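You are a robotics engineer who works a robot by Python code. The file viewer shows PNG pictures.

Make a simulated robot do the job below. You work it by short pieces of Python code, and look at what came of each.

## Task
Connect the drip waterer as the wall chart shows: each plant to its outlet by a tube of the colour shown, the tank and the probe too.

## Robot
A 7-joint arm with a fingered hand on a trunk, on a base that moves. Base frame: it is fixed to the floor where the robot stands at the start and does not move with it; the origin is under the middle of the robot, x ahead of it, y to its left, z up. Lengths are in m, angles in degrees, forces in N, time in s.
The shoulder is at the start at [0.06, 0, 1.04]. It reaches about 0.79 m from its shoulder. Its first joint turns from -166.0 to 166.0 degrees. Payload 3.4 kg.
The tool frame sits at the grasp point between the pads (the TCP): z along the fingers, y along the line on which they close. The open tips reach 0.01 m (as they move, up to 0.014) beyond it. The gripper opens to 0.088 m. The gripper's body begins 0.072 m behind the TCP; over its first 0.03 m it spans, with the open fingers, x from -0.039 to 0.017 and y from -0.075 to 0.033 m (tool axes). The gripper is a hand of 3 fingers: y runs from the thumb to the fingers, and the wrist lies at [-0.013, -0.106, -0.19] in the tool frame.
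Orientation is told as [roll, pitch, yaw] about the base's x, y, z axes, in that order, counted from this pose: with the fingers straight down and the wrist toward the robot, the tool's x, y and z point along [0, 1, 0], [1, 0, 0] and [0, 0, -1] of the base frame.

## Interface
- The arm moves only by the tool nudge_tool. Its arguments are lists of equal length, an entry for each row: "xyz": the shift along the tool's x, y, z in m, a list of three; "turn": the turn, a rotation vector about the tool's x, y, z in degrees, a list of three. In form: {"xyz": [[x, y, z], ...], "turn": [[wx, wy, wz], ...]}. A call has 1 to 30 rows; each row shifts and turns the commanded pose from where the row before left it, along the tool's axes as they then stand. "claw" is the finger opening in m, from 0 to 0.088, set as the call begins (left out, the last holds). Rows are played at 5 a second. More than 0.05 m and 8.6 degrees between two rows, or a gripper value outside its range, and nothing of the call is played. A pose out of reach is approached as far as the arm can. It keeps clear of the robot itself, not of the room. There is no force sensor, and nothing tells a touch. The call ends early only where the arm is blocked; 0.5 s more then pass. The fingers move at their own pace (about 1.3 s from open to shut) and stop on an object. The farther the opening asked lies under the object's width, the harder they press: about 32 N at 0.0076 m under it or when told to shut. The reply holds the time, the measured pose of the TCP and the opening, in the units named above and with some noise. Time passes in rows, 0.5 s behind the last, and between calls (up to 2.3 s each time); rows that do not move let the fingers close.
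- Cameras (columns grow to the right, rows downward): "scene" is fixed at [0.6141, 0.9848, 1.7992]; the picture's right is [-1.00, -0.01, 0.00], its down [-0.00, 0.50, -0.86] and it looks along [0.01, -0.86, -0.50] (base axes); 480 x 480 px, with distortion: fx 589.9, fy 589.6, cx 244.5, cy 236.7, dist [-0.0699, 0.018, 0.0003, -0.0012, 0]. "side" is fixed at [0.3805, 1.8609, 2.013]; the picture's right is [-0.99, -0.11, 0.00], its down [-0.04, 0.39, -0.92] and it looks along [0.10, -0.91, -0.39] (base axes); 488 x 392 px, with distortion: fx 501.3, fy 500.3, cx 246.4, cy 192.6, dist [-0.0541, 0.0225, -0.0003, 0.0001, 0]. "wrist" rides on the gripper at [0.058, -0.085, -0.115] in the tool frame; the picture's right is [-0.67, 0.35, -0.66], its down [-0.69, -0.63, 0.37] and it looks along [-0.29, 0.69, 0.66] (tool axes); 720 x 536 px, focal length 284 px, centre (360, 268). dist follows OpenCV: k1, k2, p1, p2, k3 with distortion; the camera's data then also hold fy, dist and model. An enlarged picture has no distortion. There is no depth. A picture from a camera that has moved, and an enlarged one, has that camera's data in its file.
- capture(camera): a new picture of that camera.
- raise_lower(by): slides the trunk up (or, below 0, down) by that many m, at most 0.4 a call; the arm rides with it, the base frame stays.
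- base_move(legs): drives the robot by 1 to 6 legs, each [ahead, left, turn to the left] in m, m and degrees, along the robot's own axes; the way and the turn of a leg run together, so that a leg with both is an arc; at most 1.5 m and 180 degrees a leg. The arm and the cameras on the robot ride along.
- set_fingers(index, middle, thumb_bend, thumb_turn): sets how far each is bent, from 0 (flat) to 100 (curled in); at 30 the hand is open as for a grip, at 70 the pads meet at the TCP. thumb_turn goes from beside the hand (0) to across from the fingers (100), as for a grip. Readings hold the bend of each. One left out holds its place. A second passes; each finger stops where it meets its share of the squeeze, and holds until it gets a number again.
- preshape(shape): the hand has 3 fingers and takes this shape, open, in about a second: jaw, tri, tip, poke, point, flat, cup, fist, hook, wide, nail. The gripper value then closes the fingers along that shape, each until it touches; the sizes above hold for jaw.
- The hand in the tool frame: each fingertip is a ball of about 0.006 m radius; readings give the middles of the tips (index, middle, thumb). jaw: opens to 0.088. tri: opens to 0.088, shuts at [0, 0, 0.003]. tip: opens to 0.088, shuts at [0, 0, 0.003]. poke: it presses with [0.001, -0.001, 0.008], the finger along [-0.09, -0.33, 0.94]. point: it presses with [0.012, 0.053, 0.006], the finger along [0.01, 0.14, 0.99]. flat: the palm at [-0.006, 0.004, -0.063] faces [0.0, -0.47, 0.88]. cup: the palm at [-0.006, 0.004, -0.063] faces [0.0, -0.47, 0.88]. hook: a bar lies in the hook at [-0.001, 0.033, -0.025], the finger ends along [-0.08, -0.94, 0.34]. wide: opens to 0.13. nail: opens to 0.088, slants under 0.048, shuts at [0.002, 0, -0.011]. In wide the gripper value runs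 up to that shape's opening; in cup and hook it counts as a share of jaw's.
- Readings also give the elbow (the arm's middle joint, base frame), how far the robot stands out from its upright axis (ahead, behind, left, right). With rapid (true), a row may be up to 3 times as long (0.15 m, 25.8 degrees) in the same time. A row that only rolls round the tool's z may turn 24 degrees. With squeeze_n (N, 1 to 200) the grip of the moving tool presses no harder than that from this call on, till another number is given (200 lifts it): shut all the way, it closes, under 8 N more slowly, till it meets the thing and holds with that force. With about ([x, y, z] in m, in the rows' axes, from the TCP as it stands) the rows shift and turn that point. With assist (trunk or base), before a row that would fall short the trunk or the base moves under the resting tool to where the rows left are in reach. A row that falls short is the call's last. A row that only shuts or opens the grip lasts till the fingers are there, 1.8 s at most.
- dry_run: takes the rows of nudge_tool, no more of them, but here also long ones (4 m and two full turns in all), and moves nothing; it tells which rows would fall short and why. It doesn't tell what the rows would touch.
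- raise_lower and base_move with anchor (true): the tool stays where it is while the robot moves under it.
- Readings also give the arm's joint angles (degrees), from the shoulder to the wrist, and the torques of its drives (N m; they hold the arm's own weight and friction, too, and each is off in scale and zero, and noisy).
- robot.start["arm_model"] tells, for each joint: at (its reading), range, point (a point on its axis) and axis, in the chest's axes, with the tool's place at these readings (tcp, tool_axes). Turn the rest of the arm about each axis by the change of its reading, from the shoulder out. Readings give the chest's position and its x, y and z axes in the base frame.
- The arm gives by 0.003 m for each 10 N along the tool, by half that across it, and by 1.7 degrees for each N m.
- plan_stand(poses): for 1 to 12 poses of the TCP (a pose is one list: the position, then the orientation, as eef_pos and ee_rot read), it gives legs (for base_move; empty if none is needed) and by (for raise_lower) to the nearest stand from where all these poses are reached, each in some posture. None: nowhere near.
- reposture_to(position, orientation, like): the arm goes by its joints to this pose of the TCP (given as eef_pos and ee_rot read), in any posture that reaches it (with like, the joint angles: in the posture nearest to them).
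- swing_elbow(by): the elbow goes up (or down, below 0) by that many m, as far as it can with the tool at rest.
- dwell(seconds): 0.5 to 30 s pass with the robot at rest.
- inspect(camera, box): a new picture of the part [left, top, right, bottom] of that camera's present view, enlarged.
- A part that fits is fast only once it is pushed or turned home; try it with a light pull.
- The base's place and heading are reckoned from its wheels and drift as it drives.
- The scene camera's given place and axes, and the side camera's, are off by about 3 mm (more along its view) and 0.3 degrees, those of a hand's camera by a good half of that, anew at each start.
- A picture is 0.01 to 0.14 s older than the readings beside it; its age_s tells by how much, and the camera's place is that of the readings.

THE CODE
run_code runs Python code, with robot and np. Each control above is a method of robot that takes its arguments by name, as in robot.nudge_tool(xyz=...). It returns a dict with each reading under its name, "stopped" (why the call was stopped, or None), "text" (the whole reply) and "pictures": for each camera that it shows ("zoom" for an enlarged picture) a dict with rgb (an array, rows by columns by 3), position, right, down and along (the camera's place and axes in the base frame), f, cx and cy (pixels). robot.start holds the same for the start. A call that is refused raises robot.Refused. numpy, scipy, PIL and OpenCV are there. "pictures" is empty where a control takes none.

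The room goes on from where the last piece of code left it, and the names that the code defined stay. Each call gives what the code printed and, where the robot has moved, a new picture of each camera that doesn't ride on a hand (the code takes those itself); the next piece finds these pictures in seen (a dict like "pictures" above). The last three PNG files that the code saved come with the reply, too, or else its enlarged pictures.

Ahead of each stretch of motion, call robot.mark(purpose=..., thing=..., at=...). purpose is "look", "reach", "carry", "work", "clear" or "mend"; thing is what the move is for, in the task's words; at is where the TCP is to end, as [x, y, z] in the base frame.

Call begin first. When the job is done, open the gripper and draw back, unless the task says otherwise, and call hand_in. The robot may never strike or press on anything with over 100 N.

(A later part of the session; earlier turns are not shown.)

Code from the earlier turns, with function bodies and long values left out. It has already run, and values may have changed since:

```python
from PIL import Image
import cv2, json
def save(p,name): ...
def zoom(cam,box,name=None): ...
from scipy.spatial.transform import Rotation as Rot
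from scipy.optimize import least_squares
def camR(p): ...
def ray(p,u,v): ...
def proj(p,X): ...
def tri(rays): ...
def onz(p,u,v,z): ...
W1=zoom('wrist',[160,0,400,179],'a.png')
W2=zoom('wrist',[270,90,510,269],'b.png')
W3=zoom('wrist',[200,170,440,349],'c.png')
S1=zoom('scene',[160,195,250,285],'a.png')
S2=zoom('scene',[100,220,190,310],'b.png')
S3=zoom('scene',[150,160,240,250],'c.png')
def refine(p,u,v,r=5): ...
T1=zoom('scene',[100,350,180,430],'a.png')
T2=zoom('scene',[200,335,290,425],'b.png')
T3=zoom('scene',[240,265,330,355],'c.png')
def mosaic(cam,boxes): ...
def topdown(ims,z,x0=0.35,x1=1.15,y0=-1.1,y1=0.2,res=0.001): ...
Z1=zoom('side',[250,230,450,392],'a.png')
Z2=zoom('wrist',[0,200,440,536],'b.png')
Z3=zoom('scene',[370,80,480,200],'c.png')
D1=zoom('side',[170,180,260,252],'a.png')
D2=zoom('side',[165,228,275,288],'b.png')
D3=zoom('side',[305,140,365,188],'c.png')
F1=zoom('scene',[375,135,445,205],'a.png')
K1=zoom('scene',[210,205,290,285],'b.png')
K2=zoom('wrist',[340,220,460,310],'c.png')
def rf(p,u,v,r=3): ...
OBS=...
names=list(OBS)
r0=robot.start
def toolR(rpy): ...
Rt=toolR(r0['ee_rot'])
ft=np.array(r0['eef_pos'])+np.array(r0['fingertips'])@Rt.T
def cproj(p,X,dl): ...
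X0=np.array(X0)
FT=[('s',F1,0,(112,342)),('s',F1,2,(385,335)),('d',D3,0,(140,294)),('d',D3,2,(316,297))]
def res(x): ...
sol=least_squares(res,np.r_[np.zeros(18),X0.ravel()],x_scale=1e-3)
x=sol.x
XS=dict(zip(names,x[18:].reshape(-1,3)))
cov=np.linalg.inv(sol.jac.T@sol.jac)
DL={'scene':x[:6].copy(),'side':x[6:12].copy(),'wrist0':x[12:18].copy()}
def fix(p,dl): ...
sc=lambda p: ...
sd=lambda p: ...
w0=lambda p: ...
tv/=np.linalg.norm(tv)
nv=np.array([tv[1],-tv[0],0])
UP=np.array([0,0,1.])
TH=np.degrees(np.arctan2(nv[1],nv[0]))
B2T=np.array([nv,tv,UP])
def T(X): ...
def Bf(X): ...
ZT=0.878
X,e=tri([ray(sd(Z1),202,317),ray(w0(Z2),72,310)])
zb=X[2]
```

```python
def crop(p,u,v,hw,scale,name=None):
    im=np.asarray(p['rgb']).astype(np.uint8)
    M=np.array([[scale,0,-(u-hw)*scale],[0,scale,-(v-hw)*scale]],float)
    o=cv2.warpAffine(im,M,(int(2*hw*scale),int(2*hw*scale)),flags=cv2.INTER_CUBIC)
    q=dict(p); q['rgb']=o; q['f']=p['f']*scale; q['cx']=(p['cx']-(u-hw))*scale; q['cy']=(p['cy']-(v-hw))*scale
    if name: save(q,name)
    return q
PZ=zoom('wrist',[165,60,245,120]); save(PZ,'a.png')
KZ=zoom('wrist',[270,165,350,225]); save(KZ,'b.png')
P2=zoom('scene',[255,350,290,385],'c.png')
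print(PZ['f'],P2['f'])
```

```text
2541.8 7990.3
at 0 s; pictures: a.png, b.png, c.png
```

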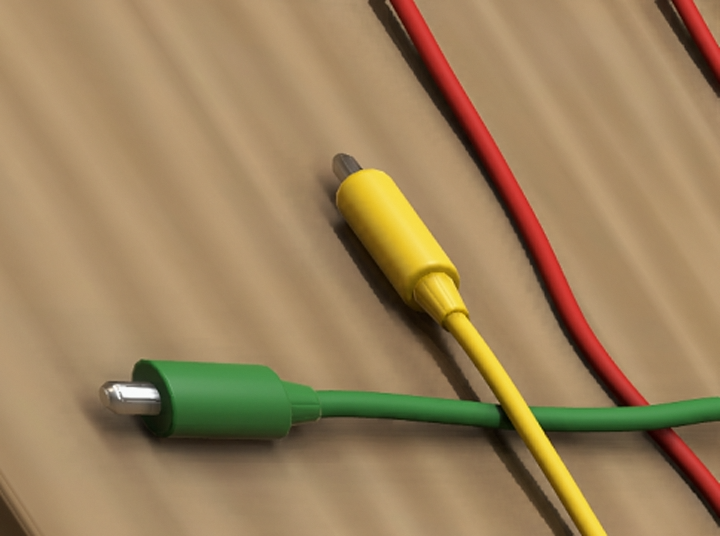

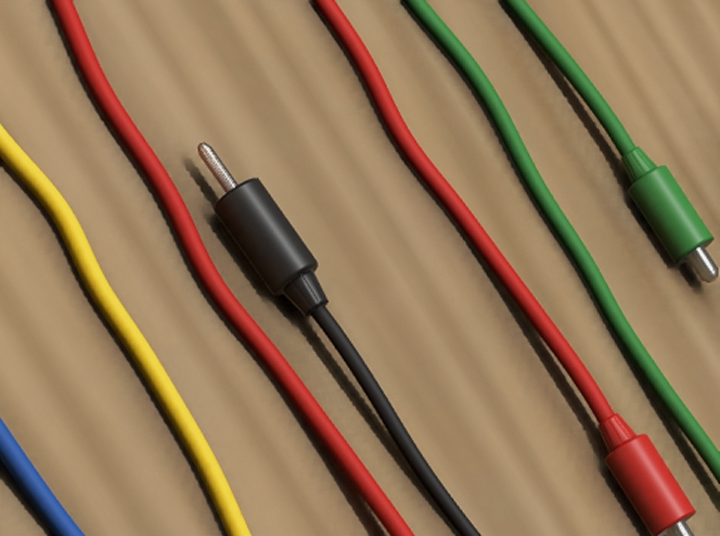

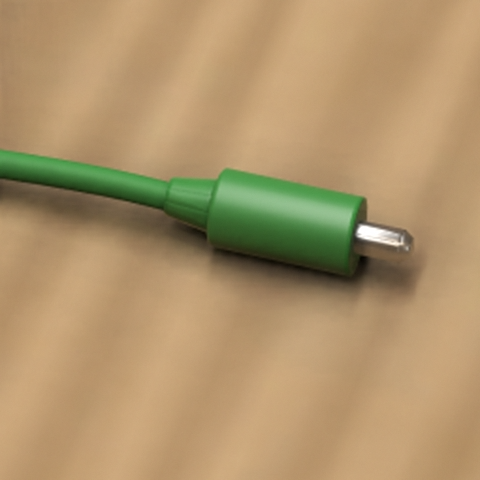

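```python
lib=r'''
PR_,PL_,PINL=0.0066,0.024,0.010
def cscore(rgb,col):
    a=cv2.GaussianBlur(np.asarray(rgb).astype(np.float32),(0,0),0.7); R,G,B=a[...,0],a[...,1],a[...,2]; s=R+G+B+15
    if col=='g': return np.minimum((G-R)/s-0.045,(G-B)/s-0.075)
    if col=='r': return (R-G)/s-0.27
    if col=='y': return np.minimum((G-B)/s-0.26,(R-B)/s-0.30)
    if col=='b': return np.minimum((B-R)/s-0.08,(B-G)/s-0.06)
    if col=='k': return np.minimum((85-np.maximum(R,G))/300,(16-(R-B))/100)
def cpoints(p,col,up=3):
    s=cscore(p['rgb'],col); s=cv2.resize(s,None,fx=up,fy=up,interpolation=cv2.INTER_LINEAR)
    m=(s>0).astype(np.uint8)
    cs,_=cv2.findContours(m,cv2.RETR_EXTERNAL,cv2.CHAIN_APPROX_NONE)
    cs=[c[:,0,:] for c in cs if len(c)>40]
    if not cs: return np.zeros((0,2))
    P=np.vstack(cs).astype(float); h,w=m.shape
    P=P[(P[:,0]>2)&(P[:,1]>2)&(P[:,0]<w-3)&(P[:,1]<h-3)]
    return ((P+0.5)/up-0.5)[::up]
_ang=np.linspace(0,2*np.pi,72,endpoint=False); _N=np.c_[np.cos(_ang),np.sin(_ang)]
_an2=np.linspace(0,2*np.pi,40,endpoint=False)
def circ(c,a,r):
    e1=np.cross(a,[0.3,0.5,0.81]);e1/=np.linalg.norm(e1);e2=np.cross(a,e1)
    return c+r*(np.outer(np.cos(_an2),e1)+np.outer(np.sin(_an2),e2))
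def parts(F,a,r=None,L=None,pin=(0.0025,0.010)):
    r=r or PR_; L=L or PL_
    return [np.vstack([circ(F,a,r),circ(F-L*a,a,r)]),np.vstack([circ(F-L*a,a,0.0044),circ(F-(L+0.008)*a,a,0.003)]),
            np.vstack([circ(F,a,pin[0]),circ(F+(pin[1]-0.0015)*a,a,pin[0]),circ(F+pin[1]*a,a,pin[0]*0.5)])]
def sdist(uv,P,ax):
    n=np.array([-ax[1],ax[0]]); Rm=np.array([ax,n]); N=_N@Rm
    h=(uv@N.T).max(0); return (P@N.T-h).max(1)
def plug_sd(p,P,F,a,r=None,L=None):
    ps=parts(F,a,r,L); ax=proj(p,F+0.01*a)-proj(p,F-0.01*a); ax/=np.linalg.norm(ax)
    return np.minimum(sdist(proj(p,ps[0]),P,ax),sdist(proj(p,ps[1]),P,ax))
def mmpp(p,F): return 1000*float((F-np.array(p['position']))@camR(p)[2])/p['f']
def draw_plug(p,F,a,pin=(0.0025,0.010),pts=None,marks=(),hw=None,size=480,r=None,L=None):
    c=proj(p,F-0.008*a); hw=hw or 30/mmpp(p,F); q=crop(p,c[0],c[1],hw,size/2/hw); im=q['rgb'].copy()
    if pts is not None:
        for u in (pts-(c-hw))*size/2/hw: cv2.circle(im,(int(u[0]),int(u[1])),0,(255,0,255),-1)
    for P in parts(F,a,r,L,pin):
        h=cv2.convexHull((proj(q,P)*16).astype(np.int32)); cv2.polylines(im,[h],True,(0,255,255),1,cv2.LINE_AA,4)
    for m in marks:
        u=proj(q,m); cv2.drawMarker(im,(int(round(u[0])),int(round(u[1]))),(255,255,255),0,9,1)
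    return im[:size,:size]
def fit_generic(ims,col,unpack,x0,prior=None,gates=(4,2,1.0,0.6),wts=None,pts=None):
    Ps=pts or [cpoints(p,col) for p in ims]; x=np.array(x0,float); used=[]
    for g in gates:
        F,a,r,L=unpack(x); used=[]
        for p,P in zip(ims,Ps):
            if len(P)==0: used.append(P); continue
            s=plug_sd(p,P,F,a,r,L)*mmpp(p,F); used.append(P[np.abs(s)<g])
        def f(x):
            F,a,r,L=unpack(x); o=[]
            for i,(p,P) in enumerate(zip(ims,used)):
                if len(P)==0: continue
                s=plug_sd(p,P,F,a,r,L)*mmpp(p,F); c=np.where(s>0,g/2,g/4)
                o.append(np.sign(s)*c*np.sqrt(np.log1p((s/c)**2))/0.15*np.sqrt(30/max(len(P),30)))
            if prior: o.append(prior(x))
            return np.concatenate(o)
        so=least_squares(f,x,diff_step=None,x_scale=1.0,max_nfev=40,jac='3-point'); x=so.x
    return x,used,so
def fit_flat(ims,col,F0,yaw0,z,free=False,gates=(6,3,1.5,0.8),pts=None):
    def un(x):
        y=np.radians(yaw0+x[2]*3)
        return np.array([F0[0]+x[0]/1000,F0[1]+x[1]/1000,z]),np.array([np.cos(y),np.sin(y),0]),(PR_+x[3]/1000 if free else None),(PL_+x[4]/1000 if free else None)
    x,used,so=fit_generic(ims,col,un,np.zeros(5 if free else 3),prior=lambda x:x/30,gates=gates,pts=pts)
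    return un(x),used
def montage(ims,cols,name):
    h=max(i.shape[0] for i in ims);w=max(i.shape[1] for i in ims);rows=(len(ims)+cols-1)//cols
    o=np.zeros((rows*h,cols*w,3),np.uint8)
    for k,i in enumerate(ims): o[k//cols*h:k//cols*h+i.shape[0],k%cols*w:k%cols*w+i.shape[1]]=i
    Image.fromarray(o).save(name)
SC0={k:v for k,v in robot.start['pictures']['scene'].items() if k!='rgb'}
def scene_px(X):
    q=sc(SC0); c=camR(q)@(np.asarray(X)-q['position']); xx,yy=c[0]/c[2],c[1]/c[2]; k1,k2,p1,p2,_=SC0['dist']; r2=xx*xx+yy*yy; d=1+k1*r2+k2*r2*r2
    return np.array([SC0['cx']+SC0['f']*(xx*d+2*p1*xx*yy+p2*(r2+2*xx*xx)),SC0['cy']+SC0['fy']*(yy*d+p1*(r2+2*yy*yy)+2*p2*xx*yy)])
def scene_at(X,hw=36,name=None):
    u,v=scene_px(X); u=int(round(np.clip(u,hw,480-hw))); v=int(round(np.clip(v,hw,480-hw)))
    return sc(zoom('scene',[u-hw,v-hw,u+hw,v+hw],name))
'''
exec(lib)
ZP=0.8855
# first guesses from the top-down map (pixel of the middle of each plug's body)
guess={'g1a':(55,289,1),'g2a':(143,352,1),'r1a':(98,371,1),'r2a':(93,457,1),'y1a':(179,525,1),'r3a':(292,632,1),'ba':(364,636,1),'ka':(425,546,1),'y2a':(400,241,1),
'g1b':(493,419,-1),'g2b':(578,489,-1),'r1b':(536,507,-1),'r2b':(530,595,-1),'y1b':(619,660,-1),'r3b':(733,768,-1),'bb':(816,722,-1),'kb':(873,652,-1),'y2b':(839,380,-1),'g3a':(197,597,2),'g3b':(333,162,0)}
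PLUG={};tiles=[]
for k,(c,r_,s) in guess.items():
    P=np.array([1.15-r_*0.001,0.2-c*0.001,0.897]); u=proj(S1,P); M=onz(sc(S1),u[0],u[1],ZP)
    yaw=TH+{1:90,-1:-90,2:180,0:0}[s]; a=np.array([np.cos(np.radians(yaw)),np.sin(np.radians(yaw)),0])
    p=scene_at(M,20)
    (F,a,r,L),used=fit_flat([p],k[0],M+0.012*a,yaw,ZP,free=True)
    PLUG[k]=(F,a); print(k,T(F),round(np.degrees(np.arctan2(T(a)[1],T(a)[0])),1),round(r*1000,2),round(L*1000,2))
    tiles.append(draw_plug(p,F,a,size=240,r=r,L=L,pts=used[0]))
montage(tiles,5,'a.png')
```

```text
g1a [0.7886 0.3961 0.8855] 91.2 5.98 34.02
g2a [0.7516 0.2953 0.8855] 87.0 5.92 34.28
r1a [0.7212 0.3323 0.8855] 90.0 6.07 35.04
r2a [0.6376 0.3121 0.8855] 89.3 6.07 34.62
y1a [0.5942 0.2101 0.8855] 91.1 5.91 35.1
r3a [0.5236 0.0713 0.8855] 90.0 6.02 36.09
ba [0.5394 0.0021 0.8855] 96.1 5.9 38.42
ka [ 0.6429 -0.0324  0.8855] 91.8 6.42 36.12
y2a [0.9324 0.0788 0.8855] 89.2 5.79 35.33
g1b [ 0.7866 -0.0848  0.8855] -88.5 5.96 30.4
g2b [ 0.7417 -0.1857  0.8855] -90.6 5.95 30.05
r1b [ 0.7134 -0.1488  0.8855] -90.4 6.04 24.8
r2b [ 0.626  -0.1678  0.8855] -91.0 6.63 25.8
y1b [ 0.5895 -0.2708  0.8855] -90.3 5.71 26.88
r3b [ 0.5172 -0.4101  0.8855] -90.4 6.03 24.79
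bb [ 0.5859 -0.4769  0.8855] -84.3 5.94 28.94
kb [ 0.6697 -0.5133  0.8855] -85.9 5.31 32.11
y2b [ 0.9212 -0.4033  0.8855] -91.2 5.13 28.68
g3a [0.5195 0.1592 0.8855] 179.3 6.05 29.04
g3b [0.9977 0.1492 0.8855] -5.6 6.02 26.78
at 0 s; pictures: a.png
```

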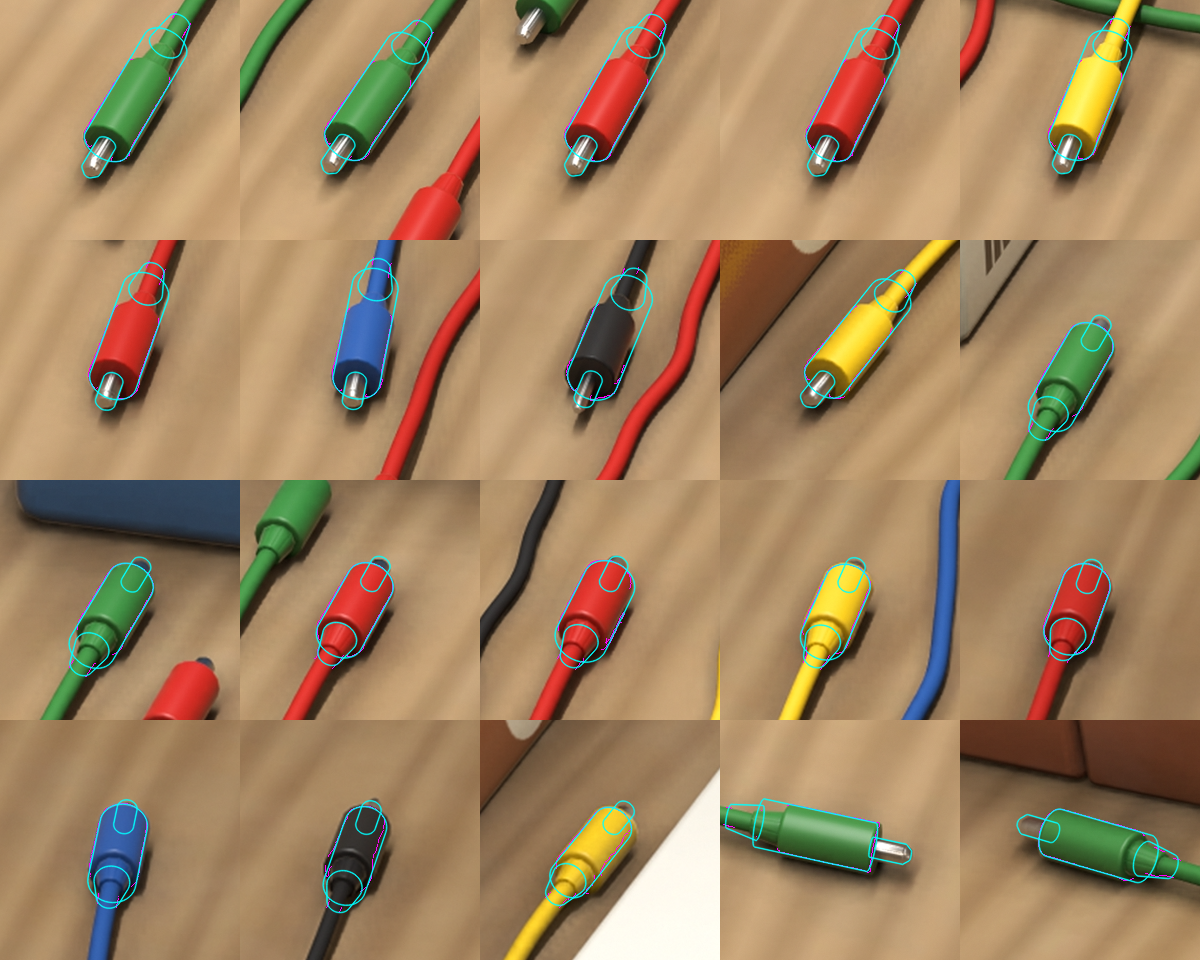

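```python
lib2=r'''
def behind(p,P,F,a,L=None):
    L=L or PL_
    e=proj(p,F-(L+0.0065)*a); ax=proj(p,F+0.01*a)-proj(p,F-0.01*a); ax/=np.linalg.norm(ax)
    n=np.array([-ax[1],ax[0]])
    return ((P-e)@ax<0)&(np.abs((P-e)@n)*mmpp(p,F)<3.6)
def fit_generic(ims,col,unpack,x0,prior=None,gates=(4,2,1.0,0.6),wts=None,pts=None):
    Ps=pts or [cpoints(p,col) for p in ims]; x=np.array(x0,float); used=[]
    for g in gates:
        F,a,r,L=unpack(x); used=[]
        for p,P in zip(ims,Ps):
            if len(P)==0: used.append(P); continue
            s=plug_sd(p,P,F,a,r,L)*mmpp(p,F); U=P[(np.abs(s)<g)&~behind(p,P,F,a,L)]
            used.append(U[::max(1,len(U)//250)])
        def f(x):
            F,a,r,L=unpack(x); o=[]
            for i,(p,P) in enumerate(zip(ims,used)):
                if len(P)==0: continue
                s=plug_sd(p,P,F,a,r,L)*mmpp(p,F); c=np.where(s>0,g/2,g/4)
                o.append(np.sign(s)*c*np.sqrt(np.log1p((s/c)**2))/0.15*np.sqrt(30/max(len(P),30)))
            if prior: o.append(prior(x))
            return np.concatenate(o)
        def jac(x):
            return np.array([(f(x+e*0.02)-f(x-e*0.02))/0.04 for e in np.eye(len(x))]).T
        so=least_squares(f,x,jac=jac,method='lm',max_nfev=30) if len(f(x))>=len(x) else None
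        if so is not None: x=so.x
    return x,used,so
'''
exec(lib2); PR_=0.0062; PL_=0.023
tiles=[]
for k,p in[('g3a',sc(P2)),('g3a',w0(PZ)),('y1a',w0(PZ)),('r2b',w0(KZ)),('g1b',w0(KZ))]:
    F,a=PLUG[k]
    (F,a,r,L),used=fit_flat([p],k[0],F,np.degrees(np.arctan2(a[1],a[0])),ZP,free=True,gates=(1.5,0.8,0.6))
    print(k,T(F),round(np.degrees(np.arctan2(T(a)[1],T(a)[0])),1),round(r*1000,2),round(L*1000,2))
    tiles.append(draw_plug(p,F,a,size=400,r=r,L=L,pts=used[0]))
montage(tiles,3,'a.png')
```

```text
g3a [0.5195 0.1592 0.8855] 179.5 6.05 22.47
g3a [0.5179 0.1603 0.8855] 179.2 5.99 23.74
y1a [0.5939 0.2113 0.8855] 92.1 5.92 23.19
r2b [ 0.626  -0.1678  0.8855] -91.0 6.2 23.0
g1b [ 0.787  -0.0822  0.8855] -88.2 6.07 22.56
at 0 s; pictures: a.png
```

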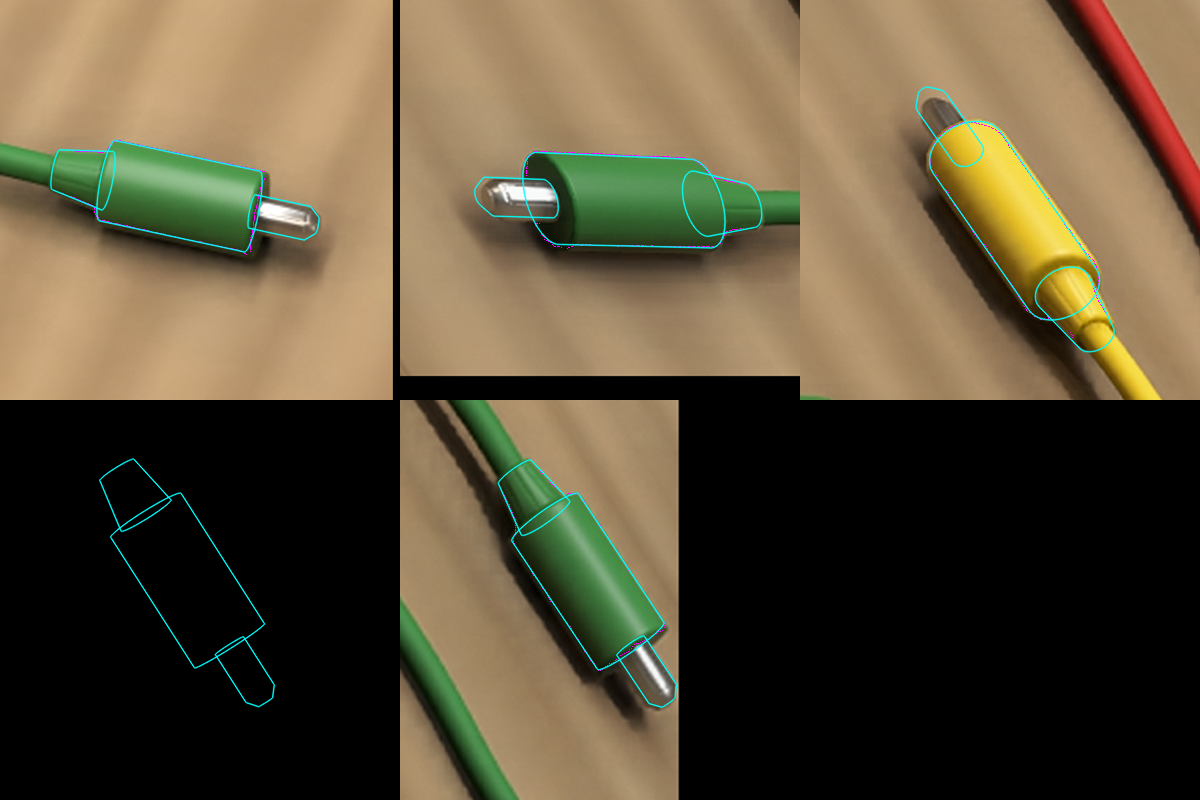

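```python
PR_=0.0061; PL_=0.0238; ZT=ZP-0.006
print('pump top corners',[T(onz(sc(S1),u,v,0.9201)) for u,v in[(52,406),(176,430),(442,43),(336,29)]])
print('pump foot',T(onz(sc(S1),55,464,ZT)))
print('tank top',[T(onz(sc(K1),u,v,0.9555)) for u,v in[(75,225),(300,252),(353,120),(146,97)]],'foot',T(onz(sc(K1),79,347,ZT)),T(onz(sc(K1),298,376,ZT)))
print('cap',T(tri([ray(sc(K1),161,172),ray(sd(D1),398,126)])[0]))
L1=sc(zoom('scene',[50,230,150,330],'a.png'))
print('ledge right end',[T(onz(sc(S3),u,v,0.9302)) for u,v in[(385,50),(322,43)]])
```

```text
pump top corners [array([ 0.8842, -0.0775,  0.9201]), array([ 0.8169, -0.0755,  0.9201]), array([ 0.8136, -0.5154,  0.9201]), array([ 0.8817, -0.5147,  0.9201])]
pump foot [ 0.8883 -0.0843  0.8795]
tank top [array([ 0.7773, -0.2036,  0.9555]), array([ 0.6712, -0.2105,  0.9555]), array([ 0.6796, -0.3368,  0.9555]), array([ 0.7832, -0.3299,  0.9555])] foot [ 0.7813 -0.2166  0.8795] [ 0.6746 -0.2226  0.8795]
cap [ 0.7484 -0.2438  0.9661]
ledge right end [array([ 0.9577, -0.731 ,  0.9302]), array([ 1.0026, -0.7298,  0.9302])]
at 0 s; pictures: a.png
```

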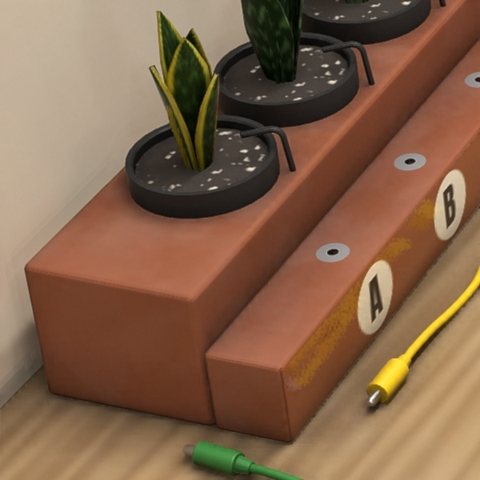

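```python
print('ledge left',[T(onz(L1,u,v,0.9302)) for u,v in[(281,367),(206,354)]],'foot',T(onz(L1,291,441,ZT)),T(onz(L1,216,427,ZT)),T(onz(L1,50,394,ZT)))
def ond(p,u,v,dd):
    o,d=ray(p,u,v); return o+d*(dd-o@nv)/(d@nv)
print('box top',T(ond(L1,192,301,1.004)),'dripper',T(ond(L1,292,170,1.006)),T(ond(L1,280,131,1.012)))
print('pot',T(tri([ray(L1,203,152),ray(w0(W2),385,107)])[0]),'leaf',T(tri([ray(L1,160,12),ray(w0(W2),460,39)])[0]))
AM=robot.start['arm_model']
Q0=np.array(AM['at']);JP=np.array(AM['point']);JA=np.array(AM['axis']);JA/=np.linalg.norm(JA,axis=1)[:,None];JR=np.array(AM['range'])
U_,_,V_=np.linalg.svd(np.array(AM['tool_axes']).T); TR0=U_@V_; TP0=np.array(AM['tcp'])
def rotm(a,th):
    K=np.array([[0,-a[2],a[1]],[a[2],0,-a[0]],[-a[1],a[0],0]]); return np.eye(3)+np.sin(th)*K+(1-np.cos(th))*K@K
def fk(q):
    R=np.eye(3);t=np.zeros(3);pts=[];axs=[]
    for i in range(7):
        pts.append(R@JP[i]+t);axs.append(R@JA[i])
        Ri=rotm(JA[i],np.radians(q[i]-Q0[i])); t=R@(JP[i]-Ri@JP[i])+t; R=R@Ri
    return R@TP0+t,R@TR0,np.array(pts),np.array(axs)
def ik(P,R,q0,it=60,mid=0.0):
    q=np.array(q0,float)
    for _ in range(it):
        p,Rc,pts,axs=fk(q); e=np.r_[P-p,0.2*Rot.from_matrix(R@Rc.T).as_rotvec()]
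        if np.linalg.norm(e)<1e-4: break
        J=np.vstack([np.cross(axs,p-pts).T,0.2*axs.T])
        dq=J.T@np.linalg.solve(J@J.T+1e-4*np.eye(6),e)
        dq=np.degrees(dq); m=np.abs(dq).max()
        if m>15: dq*=15/m
        q=np.clip(q+dq,JR[:,0],JR[:,1])
    return q,float(np.linalg.norm(e))
p,R,pts,axs=fk(np.zeros(7)); print(p,R,pts,axs,sep='\n')
r=robot.dry_run(xyz=[[0,0.2,0.1]],turn=[[0,45,0]]); print(r['text']); print(r.keys())
```

```text
ledge left [array([0.9585, 0.1241, 0.9302]), array([1.0006, 0.1254, 0.9302])] foot [0.961  0.121  0.8795] [1.0041 0.1219 0.8795] [1.1028 0.1225 0.8795]
box top [1.004  0.1249 0.9626] dripper [1.006  0.0129 0.9714] [1.012  0.0098 0.9933]
pot [1.0533 0.0221 0.9795] leaf [1.0648 0.0239 1.0663]
[0.091  0.0124 0.7865]
[[-0.0002 -0.7982  0.6024]
 [ 1.     -0.0002 -0.    ]
 [ 0.0002  0.6024  0.7982]]
[[ 0.0607 -0.0001 -0.1532]
 [ 0.0608 -0.0001  0.0003]
 [ 0.0609 -0.0001  0.0785]
 [ 0.0953 -0.0002  0.2606]
 [ 0.061  -0.0001  0.36  ]
 [ 0.0612 -0.0002  0.5713]
 [ 0.0612 -0.0002  0.6413]]
[[-0.0008  0.0001 -1.    ]
 [-0.      1.      0.0001]
 [ 0.0008 -0.0001  1.    ]
 [-0.0001  1.      0.0001]
 [ 0.0008 -0.0002  1.    ]
 [-0.0002  1.      0.0001]
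 [ 0.0008 -0.0001  1.    ]]
every row is in reach
fingertips at the last pose, as now bent (base frame): [[0.471, -0.304, 1.09], [0.472, -0.314, 1.08], [0.372, -0.309, 1.087]]
dict_keys(['stopped', 'text', 'every row is in reach', 'fingertips at the last pose, as now bent (base frame)', 'pictures'])
at 0 s; pictures: scene, side
```

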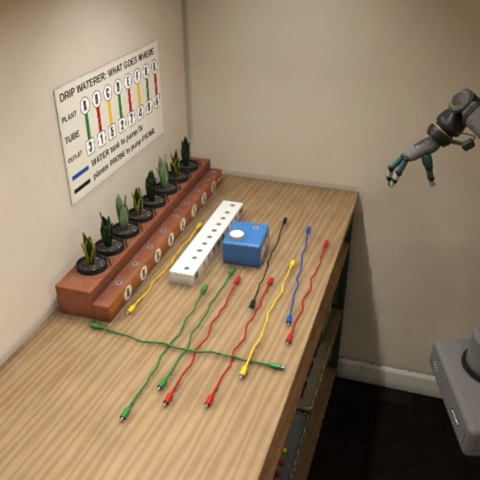

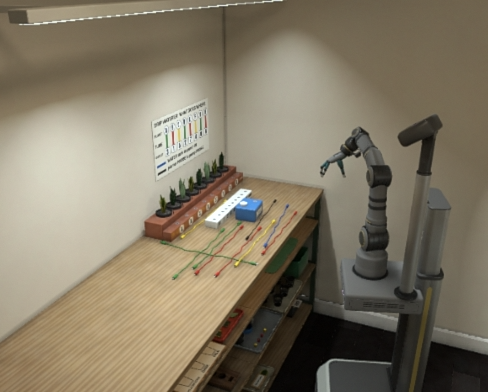

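```python
P0=np.array(r0['eef_pos']); tl=lambda X:Rt.T@(X-P0)
def ontx(p,u,v,xt):
    o,d=ray(p,u,v); ex=Rt[:,0]; return tl(o+d*(xt-(o-P0)@ex)/(d@ex))
for nm,a,b in[('iPIP',(161,264),(K2,345,185)),('iDIP',(133,311),(K2,232,220)),('itip',(112,342),(K2,178,245)),('mDIP',(94,299),(K2,365,290)),('tIP',(380,297),(Z2,525,318)),('tmid',(368,232),(Z2,608,268)),('ttip',(385,335),(Z2,485,355))]:
    X,e=tri([ray(sc(F1),*a),ray(w0(b[0]),b[1],b[2])]); print(nm,tl(X),np.round(e,4))
for nm,uv,xt in[('iMCP',(211,167),0.012),('mMCP',(190,145),-0.016),('mPIP',(108,228),-0.014),('tbase',(358,135),0.0)]: print(nm,ontx(sc(F1),*uv,xt))
for nm,uv,xt in[('flange',(293,220),-0.013),('cam',(411,258),0.062),('j6',(380,90),-0.013),('palm',(215,275),-0.01)]: print(nm,ontx(sc(Z3),*uv,xt))
print(mmpp(sc(Z3),P0),mmpp(sc(F1),P0))
```

```text
iPIP [ 0.0063  0.0355 -0.0288] [0.0007 0.0007]
iDIP [ 0.0058  0.0429 -0.0103] [0.0007 0.0007]
itip [0.0042 0.0485 0.0025] [0.0005 0.0005]
mDIP [-0.013   0.0532 -0.0076] [0.0005 0.0005]
tIP [-0.     -0.0457 -0.0142] [0.0003 0.0003]
tmid [ 0.0015 -0.0369 -0.0404] [0.0005 0.0005]
ttip [-0.0043 -0.052   0.0033] [0.0004 0.0004]
iMCP [ 0.012   0.0249 -0.069 ]
mMCP [-0.016   0.0254 -0.0657]
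mPIP [-0.014   0.0511 -0.0345]
tbase [ 0.     -0.0284 -0.0762]
flange [-0.013  -0.0522 -0.1211]
cam [ 0.062  -0.0968 -0.1266]
j6 [-0.013  -0.0891 -0.2   ]
palm [-0.01   -0.0102 -0.0875]
0.6158843351170127 0.3604864297071993
at 0 s; pictures: none, as the robot has not moved
```

```python
rs=[robot.capture(camera='wrist') for _ in range(6)]
print(rs[0].keys())
for r in rs:
    w=r['pictures']['wrist']; print(r.get('eef_pos'),r.get('ee_rot'),w['position'],w['along'],r.get('robot x, y, heading'))
lib3=r'''
class St: pass
ST=St(); ST.yaw=0.0; ST.off=np.zeros(3); ST.last=robot.start
ST.P=np.array(robot.start['eef_pos']); ST.R=toolR(robot.start['ee_rot'])
def Rz(d): return Rot.from_euler('z',d,degrees=True).as_matrix()
def o2w(P,R=None):
    M=Rz(ST.yaw); return M@P+ST.off if R is None else (M@P+ST.off,M@R)
def w2o(P,R=None):
    M=Rz(ST.yaw).T; return M@(P-ST.off) if R is None else (M@(P-ST.off),M@R)
def meas(r=None):
    r=r or ST.last; return np.array(r['eef_pos']),toolR(r['ee_rot'])
def sync(r):
    ST.last=r; ST.P,ST.R=meas(r)
def show(r):
    P,R=meas(r); Pw,Rw=o2w(P,R)
    print('t',r['clock'],'stopped',r['stopped'],'TCP(dtz)',T(Pw),'off cmd mm',np.round(T(P-ST.P)*1000,1),'deg',np.round(np.degrees(Rot.from_matrix(R@ST.R.T).as_rotvec()),1),'gap',r['finger_gap'])
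    print('  q',r['joint angles'],'tq',r['joint torques'],'elbow',T(o2w(np.array(r['elbow']))),'tips',r['fingertips'],r['bend'])
def hdir(deg): return np.cos(np.radians(deg))*nv+np.sin(np.radians(deg))*tv
def pin_tool(cfg,al): return np.array([cfg*np.cos(np.radians(al)),0,np.sin(np.radians(al))])
def R_grasp(p,cfg,al,roll=0):
    p=np.array(p,float);p/=np.linalg.norm(p); dn=-UP-(-UP@p)*p; dn/=np.linalg.norm(dn); a=np.radians(al)
    z=np.sin(a)*p+np.cos(a)*dn; x=cfg*(np.cos(a)*p-np.sin(a)*dn); R=np.c_[x,np.cross(z,x),z]
    if roll: R=rotm(p,np.radians(-cfg*roll))@R   # roll>0 lowers the thumb side
    return R
def R_ins(hdeg,cfg,al):
    h=hdir(hdeg); a=np.radians(al); z=np.sin(a)*(-UP)+np.cos(a)*h; x=cfg*(np.cos(a)*(-UP)-np.sin(a)*h); return np.c_[x,np.cross(z,x),z]
def path(wps,P0,R0,vmax=0.04,wmax=7.5,blend=0.35,slow_end=True):
    """wps: list of (P,R) in one frame; rounded corners, eased ends"""
    Ps=[P0]+[w[0] for w in wps]; Rs=[R0]+[w[1] for w in wps]; dense=[]
    for i in range(len(wps)):
        rv=Rot.from_matrix(Rs[i+1]@Rs[i].T).as_rotvec()
        c=max(np.linalg.norm(Ps[i+1]-Ps[i])/vmax,np.degrees(np.linalg.norm(rv))/wmax,wps[i][2] if len(wps[i])>2 else 0.5)
        n=max(2,int(round(c*10)))
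        for s in np.arange(1,n+1)/n: dense.append((Ps[i]+s*(Ps[i+1]-Ps[i]),(Rot.from_rotvec(s*rv)*Rot.from_matrix(Rs[i]))))
    k=12; dense=[(P0,Rot.from_matrix(R0))]*k+dense+[dense[-1]]*k
    PP=np.array([d[0] for d in dense]); QQ=np.array([d[1].as_quat() for d in dense])
    for i in range(1,len(QQ)):
        if QQ[i]@QQ[i-1]<0: QQ[i]*=-1
    w=np.hanning(k+3)[1:-1]; w/=w.sum()
    sm=lambda A:np.array([np.convolve(A[:,j],w,'valid') for j in range(A.shape[1])]).T
    PP,QQ=sm(PP),sm(QQ); n=int(np.ceil((len(PP)-1)/10)); idx=np.linspace(0,len(PP)-1,n+1)[1:]
    it=lambda A,i:np.array([np.interp(i,np.arange(len(A)),A[:,j]) for j in range(A.shape[1])])
    return [(it(PP,i),Rot.from_quat(it(QQ,i)).as_matrix()) for i in idx]
def rows_of(poses,P,R):
    xyz=[];turn=[]
    for Pn,Rn in poses:
        xyz.append([float(v) for v in R.T@(Pn-P)]); turn.append([float(v) for v in np.degrees(Rot.from_matrix(R.T@Rn).as_rotvec())]); P,R=Pn,Rn
    return xyz,turn
def plan(wps,**kw):
    return path([w2o(w[0],w[1])+tuple(w[2:]) for w in wps],ST.P,ST.R,**kw)
def play(poses,**kw):
    for i in range(0,len(poses),30):
        ch=poses[i:i+30]; xyz,turn=rows_of(ch,ST.P,ST.R)
        r=robot.nudge_tool(xyz=xyz,turn=turn,**kw); ST.last=r; ST.P,ST.R=ch[-1]
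        if r['stopped']:
            print('STOPPED',r['text']); sync(r); break
    show(r); return r
def dry(poses):
    k=max(1,int(np.ceil(len(poses)/30))); ps=poses[::-1][::k][::-1]
    xyz,turn=rows_of(ps,ST.P,ST.R); r=robot.dry_run(xyz=xyz,turn=turn); return r['text'].split('\nfingertips')[0]
def cmdw(): return o2w(ST.P,ST.R)
def mark(purpose,thing,Pw): robot.mark(purpose=purpose,thing=thing,at=[round(float(v),4) for v in Pw])
'''
exec(lib3)
for roll in(10,):
    for cfg in(1,-1): print(cfg,T(R_grasp(tv*cfg,cfg,45,roll)[:,1]))
```

```text
dict_keys(['stopped', 'text', 'taken', 'pictures'])
None None [ 0.136  -0.2504  1.3039] [ 0.6947 -0.2849 -0.6604] None
None None [ 0.136  -0.2504  1.3039] [ 0.6947 -0.2849 -0.6604] None
None None [ 0.136  -0.2504  1.3039] [ 0.6947 -0.2849 -0.6604] None
None None [ 0.136  -0.2504  1.3039] [ 0.6947 -0.2849 -0.6604] None
None None [ 0.136  -0.2504  1.3039] [ 0.6947 -0.2849 -0.6604] None
None None [ 0.136  -0.2504  1.3039] [ 0.6947 -0.2849 -0.6604] None
1 [ 0.9848 -0.      0.1736]
-1 [ 0.9848 -0.      0.1736]
at 0 s; pictures: none, as the robot has not moved
```

```python
tiles=[]
for k in PLUG:
    F,a=PLUG[k]; p=scene_at(F-0.012*a,20)
    (F,a,r,L),used=fit_flat([p],k[0],F,np.degrees(np.arctan2(a[1],a[0])),ZP,gates=(2,1,0.6)); PLUG[k]=(F,a)
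print({k:(T(v[0])[:2],round(np.degrees(np.arctan2(T(v[1])[1],T(v[1])[0])),1)) for k,v in PLUG.items()})
goal=Bf([0.208,-0.29,0]); th=np.radians(TH)
v1=np.array([0.04,-0.09,0]); X1=np.sinc(th/2/np.pi)*Rz(TH/2)@v1
v2=Rz(-TH)@(goal-X1); print(v2)
F,a=PLUG['y2b']; mark('reach','yellow tube',F-0.012*a)
r=robot.base_move(legs=[[0.04,-0.09,TH],[float(v2[0]),float(v2[1]),0]]); sync(r); print(r['text'])
print(T([r['robot x, y, heading'][0],r['robot x, y, heading'][1],0]))
```

```text
{'g1a': (array([0.7884, 0.3962]), np.float64(90.9)), 'g2a': (array([0.7514, 0.2953]), np.float64(86.3)), 'r1a': (array([0.7214, 0.3322]), np.float64(89.6)), 'r2a': (array([0.6375, 0.3122]), np.float64(88.8)), 'y1a': (array([0.5941, 0.2096]), np.float64(90.5)), 'r3a': (array([0.5236, 0.0711]), np.float64(89.3)), 'ba': (array([0.5394, 0.0018]), np.float64(95.6)), 'ka': (array([ 0.6427, -0.0321]), np.float64(93.5)), 'y2a': (array([0.9321, 0.0789]), np.float64(88.5)), 'g1b': (array([ 0.7865, -0.0845]), np.float64(-88.2)), 'g2b': (array([ 0.7416, -0.1854]), np.float64(-90.4)), 'r1b': (array([ 0.7134, -0.1487]), np.float64(-90.5)), 'r2b': (array([ 0.6266, -0.1687]), np.float64(-90.7)), 'y1b': (array([ 0.5891, -0.2701]), np.float64(-90.7)), 'r3b': (array([ 0.5172, -0.41  ]), np.float64(-90.4)), 'bb': (array([ 0.5857, -0.4767]), np.float64(-84.4)), 'kb': (array([ 0.6684, -0.5126]), np.float64(-88.8)), 'y2b': (array([ 0.9201, -0.4012]), np.float64(-91.4)), 'g3a': (array([0.5188, 0.1592]), np.float64(179.3)), 'g3b': (array([0.9977, 0.1491]), np.float64(-6.1))}
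[ 0.1558 -0.2069  0.    ]
clock: 3.1
eef_pos: [0.2323, -0.6883, 1.1868]
ee_rot: [0.0, -0.1, -17.1]
finger_gap: 0.0875
shape: jaw
bend: [30.0, 30.0, 30.0, 97.0]
fingertips: [[0.0061, 0.0488, 0.003], [-0.0092, 0.0504, 0.0029], [0.0, -0.0501, 0.0008]]
joint angles: [76.5, -2.4, -3.5, 84.6, 36.2, 90.2, -77.4]
joint torques: [0.16, -5.08, 0.38, -6.37, 0.33, 0.01, 0.07]
elbow: [0.1651, -0.3688, 1.3008]
trunk travel left (down, up): [-0.513, 0.077]
robot x, y, heading: [0.1132, -0.3296, -17.3]
stands out: [0.285, 0.268, 0.281, 0.364]
chest position: [0.111, -0.3274, 1.0405]
chest axes: [[0.9563, -0.2922, 0.0007], [0.2922, 0.9563, 0.0], [-0.0007, 0.0002, 1.0]]
[ 0.2013 -0.2845  0.    ]
at 3 s; pictures: scene, side, 090_zoom.png, 091_zoom.png, 092_zoom.png
```

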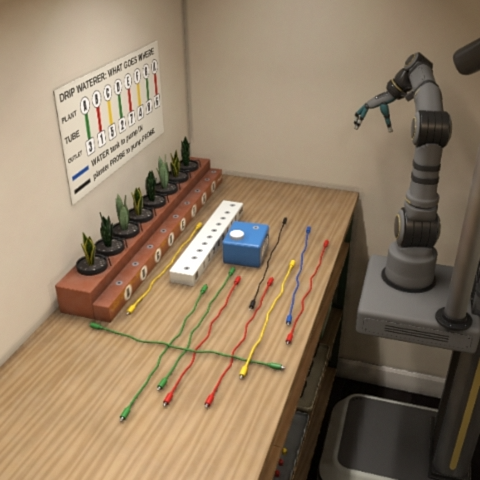

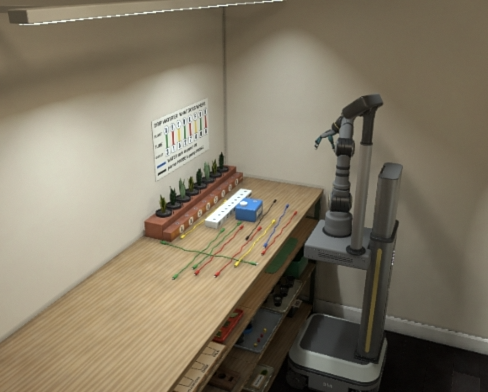

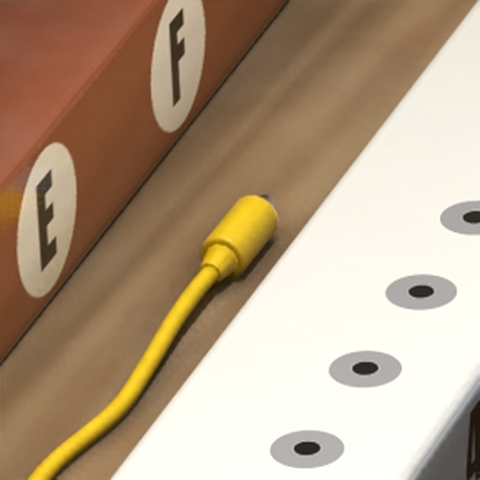

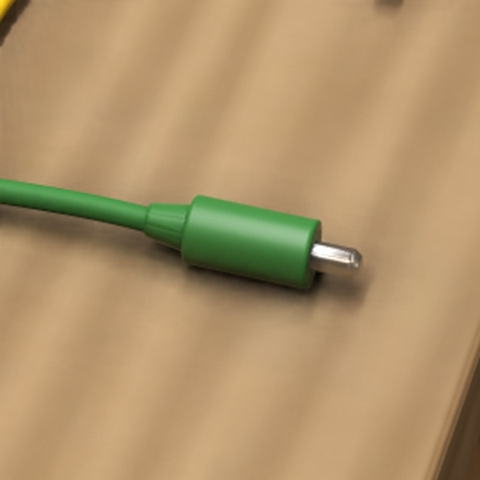

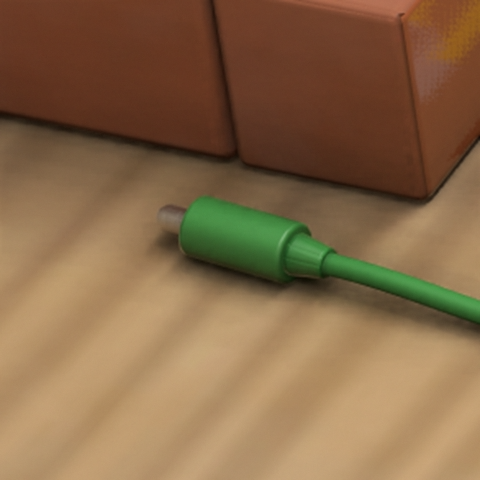

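```python
r=robot.preshape(shape='tip'); sync(r); print(r['text'])
def wcap(name=None):
    w=robot.capture(camera='wrist')['pictures']['wrist']
    if name: save(w,name)
    return w
w=wcap('a.png')
H1=scene_at(o2w(ST.P)+[0,0,0.03],36,'b.png')
```

```text
clock: 4.0
eef_pos: [0.2322, -0.688, 1.1869]
ee_rot: [0.0, -0.1, -17.1]
finger_gap: 0.088
shape: tip
bend: [30.0, 92.0, 33.0, 97.0]
fingertips: [[0.0008, 0.0485, 0.0017], [-0.0068, -0.0013, -0.0384], [0.0, -0.0501, 0.0008]]
joint angles: [76.5, -2.4, -3.5, 84.6, 36.2, 90.2, -77.4]
joint torques: [0.18, -5.11, 0.38, -6.53, 0.31, 0.01, 0.04]
elbow: [0.1651, -0.3688, 1.3008]
trunk travel left (down, up): [-0.513, 0.077]
robot x, y, heading: [0.1132, -0.3294, -17.3]
stands out: [0.278, 0.268, 0.281, 0.364]
chest position: [0.1109, -0.327, 1.0405]
chest axes: [[0.9563, -0.2923, 0.0008], [0.2923, 0.9563, -0.0001], [-0.0007, 0.0003, 1.0]]
at 4 s; pictures: scene, side, a.png, b.png
```

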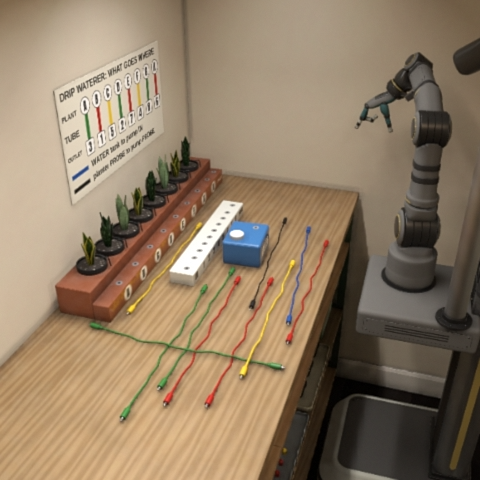

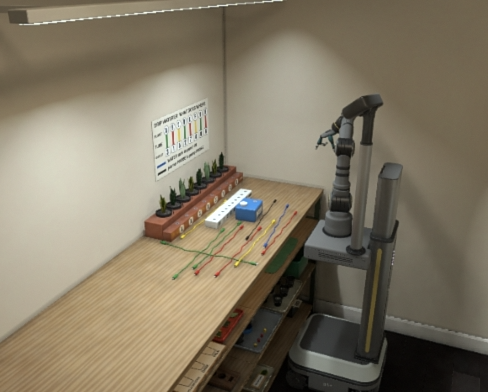

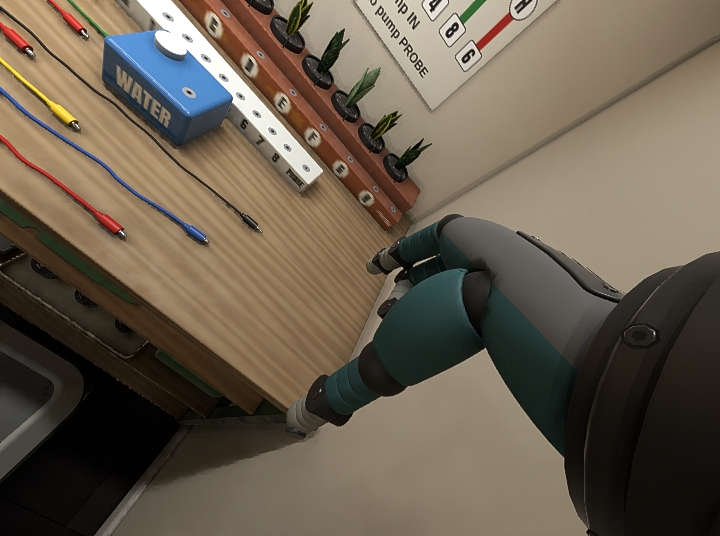

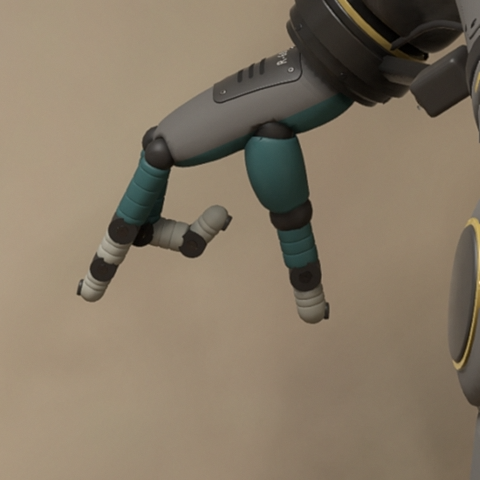

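```python
lib4=r'''
SOCK=['A','B','C','D','E','F','G','H','PP','IN','1','2','3','4','5','6','7','8','PR','T']
def patch(p,X,half,res):
    g=np.arange(-half,half+res/2,res); A,B=np.meshgrid(g,g,indexing='ij')
    P=X-A[...,None]*nv-B[...,None]*tv; uv=proj(p,P).astype(np.float32)
    return cv2.remap(np.asarray(p['rgb']).astype(np.uint8),uv[...,0],uv[...,1],cv2.INTER_CUBIC),g
def find_sock(p,k,search=0.006,res=0.0002,rr=0.0052):
    X=XS[k]; c=(X-p['position'])@camR(p)[2]
    if c<0.03: return None
    u=proj(p,X); h,w=p['rgb'].shape[:2]
    if not(8<u[0]<w-8 and 8<u[1]<h-8): return None
    im,g=patch(p,X,search+rr,res); gr=im.astype(np.float32).mean(2)
    n=int(round(rr/res)); yy,xx=np.mgrid[-n:n+1,-n:n+1]*res; d=np.hypot(xx,yy); hr=0.0019 if k in('PP','PR') else 0.0027
    tp=np.clip((d-hr)/0.0008+0.5,0,1).astype(np.float32); m=(d<=rr).astype(np.float32)
    s=cv2.matchTemplate(gr,tp,cv2.TM_CCOEFF_NORMED,mask=m); s=np.nan_to_num(s,nan=0,posinf=0,neginf=0)
    i,j=np.unravel_index(s.argmax(),s.shape)
    if not(0<i<s.shape[0]-1 and 0<j<s.shape[1]-1): return None
    di=0.5*(s[i-1,j]-s[i+1,j])/(s[i-1,j]-2*s[i,j]+s[i+1,j]); dj=0.5*(s[i,j-1]-s[i,j+1])/(s[i,j-1]-2*s[i,j]+s[i,j+1])
    Y=X-(g[0]+(i+di+n)*res)*nv-(g[0]+(j+dj+n)*res)*tv
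    return proj(p,Y),float(s[i,j]),Y
WD=np.zeros(6)   # mount correction of the hand camera, in the camera's own axes
def wfix(p,yaw=None,off=None,wd=None):
    yaw=ST.yaw if yaw is None else yaw; off=ST.off if off is None else off; wd=WD if wd is None else wd
    raw=p.get('raw') or (np.array(p['position']),camR(p)); P,R=raw; M=Rz(yaw)
    q=dict(p); q['raw']=raw; q['position']=M@(P+R.T@wd[:3])+off
    q['right'],q['down'],q['along']=Rot.from_rotvec(wd[3:]).as_matrix().T@R@M.T
    return q
WC={}
def wrist_at(X,hw=60,name=None,w=None):
    w=wfix(w or WC['w']); u,v=proj(w,X); hh=hw*536/720
    u=np.clip(u,hw,720-hw); v=np.clip(v,hh,536-hh)
    return wfix(zoom('wrist',[int(round(u-hw)),int(round(v-hh)),int(round(u+hw)),int(round(v+hh))],name))
def wcap(name=None):
    w=robot.capture(camera='wrist')['pictures']['wrist']; WC['w']=w
    if name: save(w,name)
    return wfix(w)
def sock_obs(search=0.008,hw=90,thr=0.8,skip=()):
    w=wfix(WC['w']); todo=[]
    for k in SOCK:
        if k in skip or (XS[k]-w['position'])@camR(w)[2]<0.05: continue
        u=proj(w,XS[k])
        if 10<u[0]<710 and 10<u[1]<526 and np.linalg.norm(XS[k]-w['position'])<0.75: todo.append(k)
    out=[]
    while todo:
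        k=todo[0]; near=[j for j in todo if np.abs((proj(w,XS[j])-proj(w,XS[k]))/[1,0.744]).max()<1.45*hw]
        us=np.array([proj(w,XS[j]) for j in near]); c=(us.max(0)+us.min(0))/2
        if np.abs((proj(w,XS[k])-c)/[1,0.744]).max()>0.8*hw: c=proj(w,XS[k])
        o,d=ray(w,*c); z=wrist_at(o+0.3*d,hw)
        for j in list(todo):
            u=proj(z,XS[j]); m=(search+0.006)*z['f']/((XS[j]-z['position'])@camR(z)[2])*0.7
            if j==k or (m<u[0]<720-m and m<u[1]<536-m):
                todo.remove(j); f=find_sock(z,j,search)
                if f and f[1]>thr:
                    zz={a:b for a,b in z.items() if a!='rgb'}; out.append((j,zz,f[0],f[1],f[2]))
    return out
'''
exec(lib4)
R0c=camR(W1); WD=np.r_[R0c@DL['wrist0'][:3],R0c@DL['wrist0'][3:]]
print(np.abs(camR(wfix(W1))-camR(w0(W1))).max(), wfix(W1)['position']-w0(W1)['position'])
w=wcap()
O1=sock_obs(search=0.018,hw=70)
for k,z,uv,s,Y in O1: print(k,round(s,2),np.round(T(Y-XS[k])*1000,1))
# scene-camera centres by the same template
SOBS=[]
for k in SOCK:
    p=scene_at(XS[k],30); f=find_sock(p,k,0.004); print(k,round(f[1],2),np.round(T(f[2]-XS[k])*1000,2),end='; ')
    zz={a:b for a,b in p.items() if a!='rgb'}; SOBS.append((k,zz,f[0]))
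save(w,'a.png')
```

```text
3.3306690738754696e-16 [0. 0. 0.]
G 0.93 [-13.5  -1.1   0. ]
6 0.87 [-12.3   0.8   0. ]
7 0.87 [-12.6   0.5   0. ]
8 0.87 [-12.9   0.6   0. ]
PR 0.93 [-13.4   0.6   0. ]
1 0.85 [-10.3   0.8   0. ]
2 0.86 [-10.7   0.5   0. ]
3 0.87 [-11.    0.8   0. ]
4 0.86 [-11.4   0.8   0. ]
5 0.87 [-11.8   0.6   0. ]
T 0.84 [-12.3   1.1   0. ]
A 0.93 [0.08 0.2  0.  ]; B 0.93 [0.11 0.18 0.  ]; C 0.94 [0.05 0.12 0.  ]; D 0.94 [-0.25  0.29  0.  ]; E 0.95 [-0.17  0.31  0.  ]; F 0.96 [-0.18  0.23  0.  ]; G 0.95 [-0.14  0.09  0.  ]; H 0.95 [-0.18  0.11  0.  ]; PP 0.96 [-0.21  0.23  0.  ]; IN 0.92 [0.15 0.01 0.  ]; 1 0.92 [0.08 0.04 0.  ]; 2 0.92 [0.11 0.08 0.  ]; 3 0.92 [0.08 0.04 0.  ]; 4 0.92 [0.02 0.03 0.  ]; 5 0.93 [0.1  0.08 0.  ]; 6 0.92 [-0.15  0.23  0.  ]; 7 0.93 [0.01 0.08 0.  ]; 8 0.93 [-0.02 -0.04  0.  ]; PR 0.97 [-0.    0.03  0.  ]; T 0.93 [0.03 0.16 0.  ];
at 4 s; pictures: a.png
```

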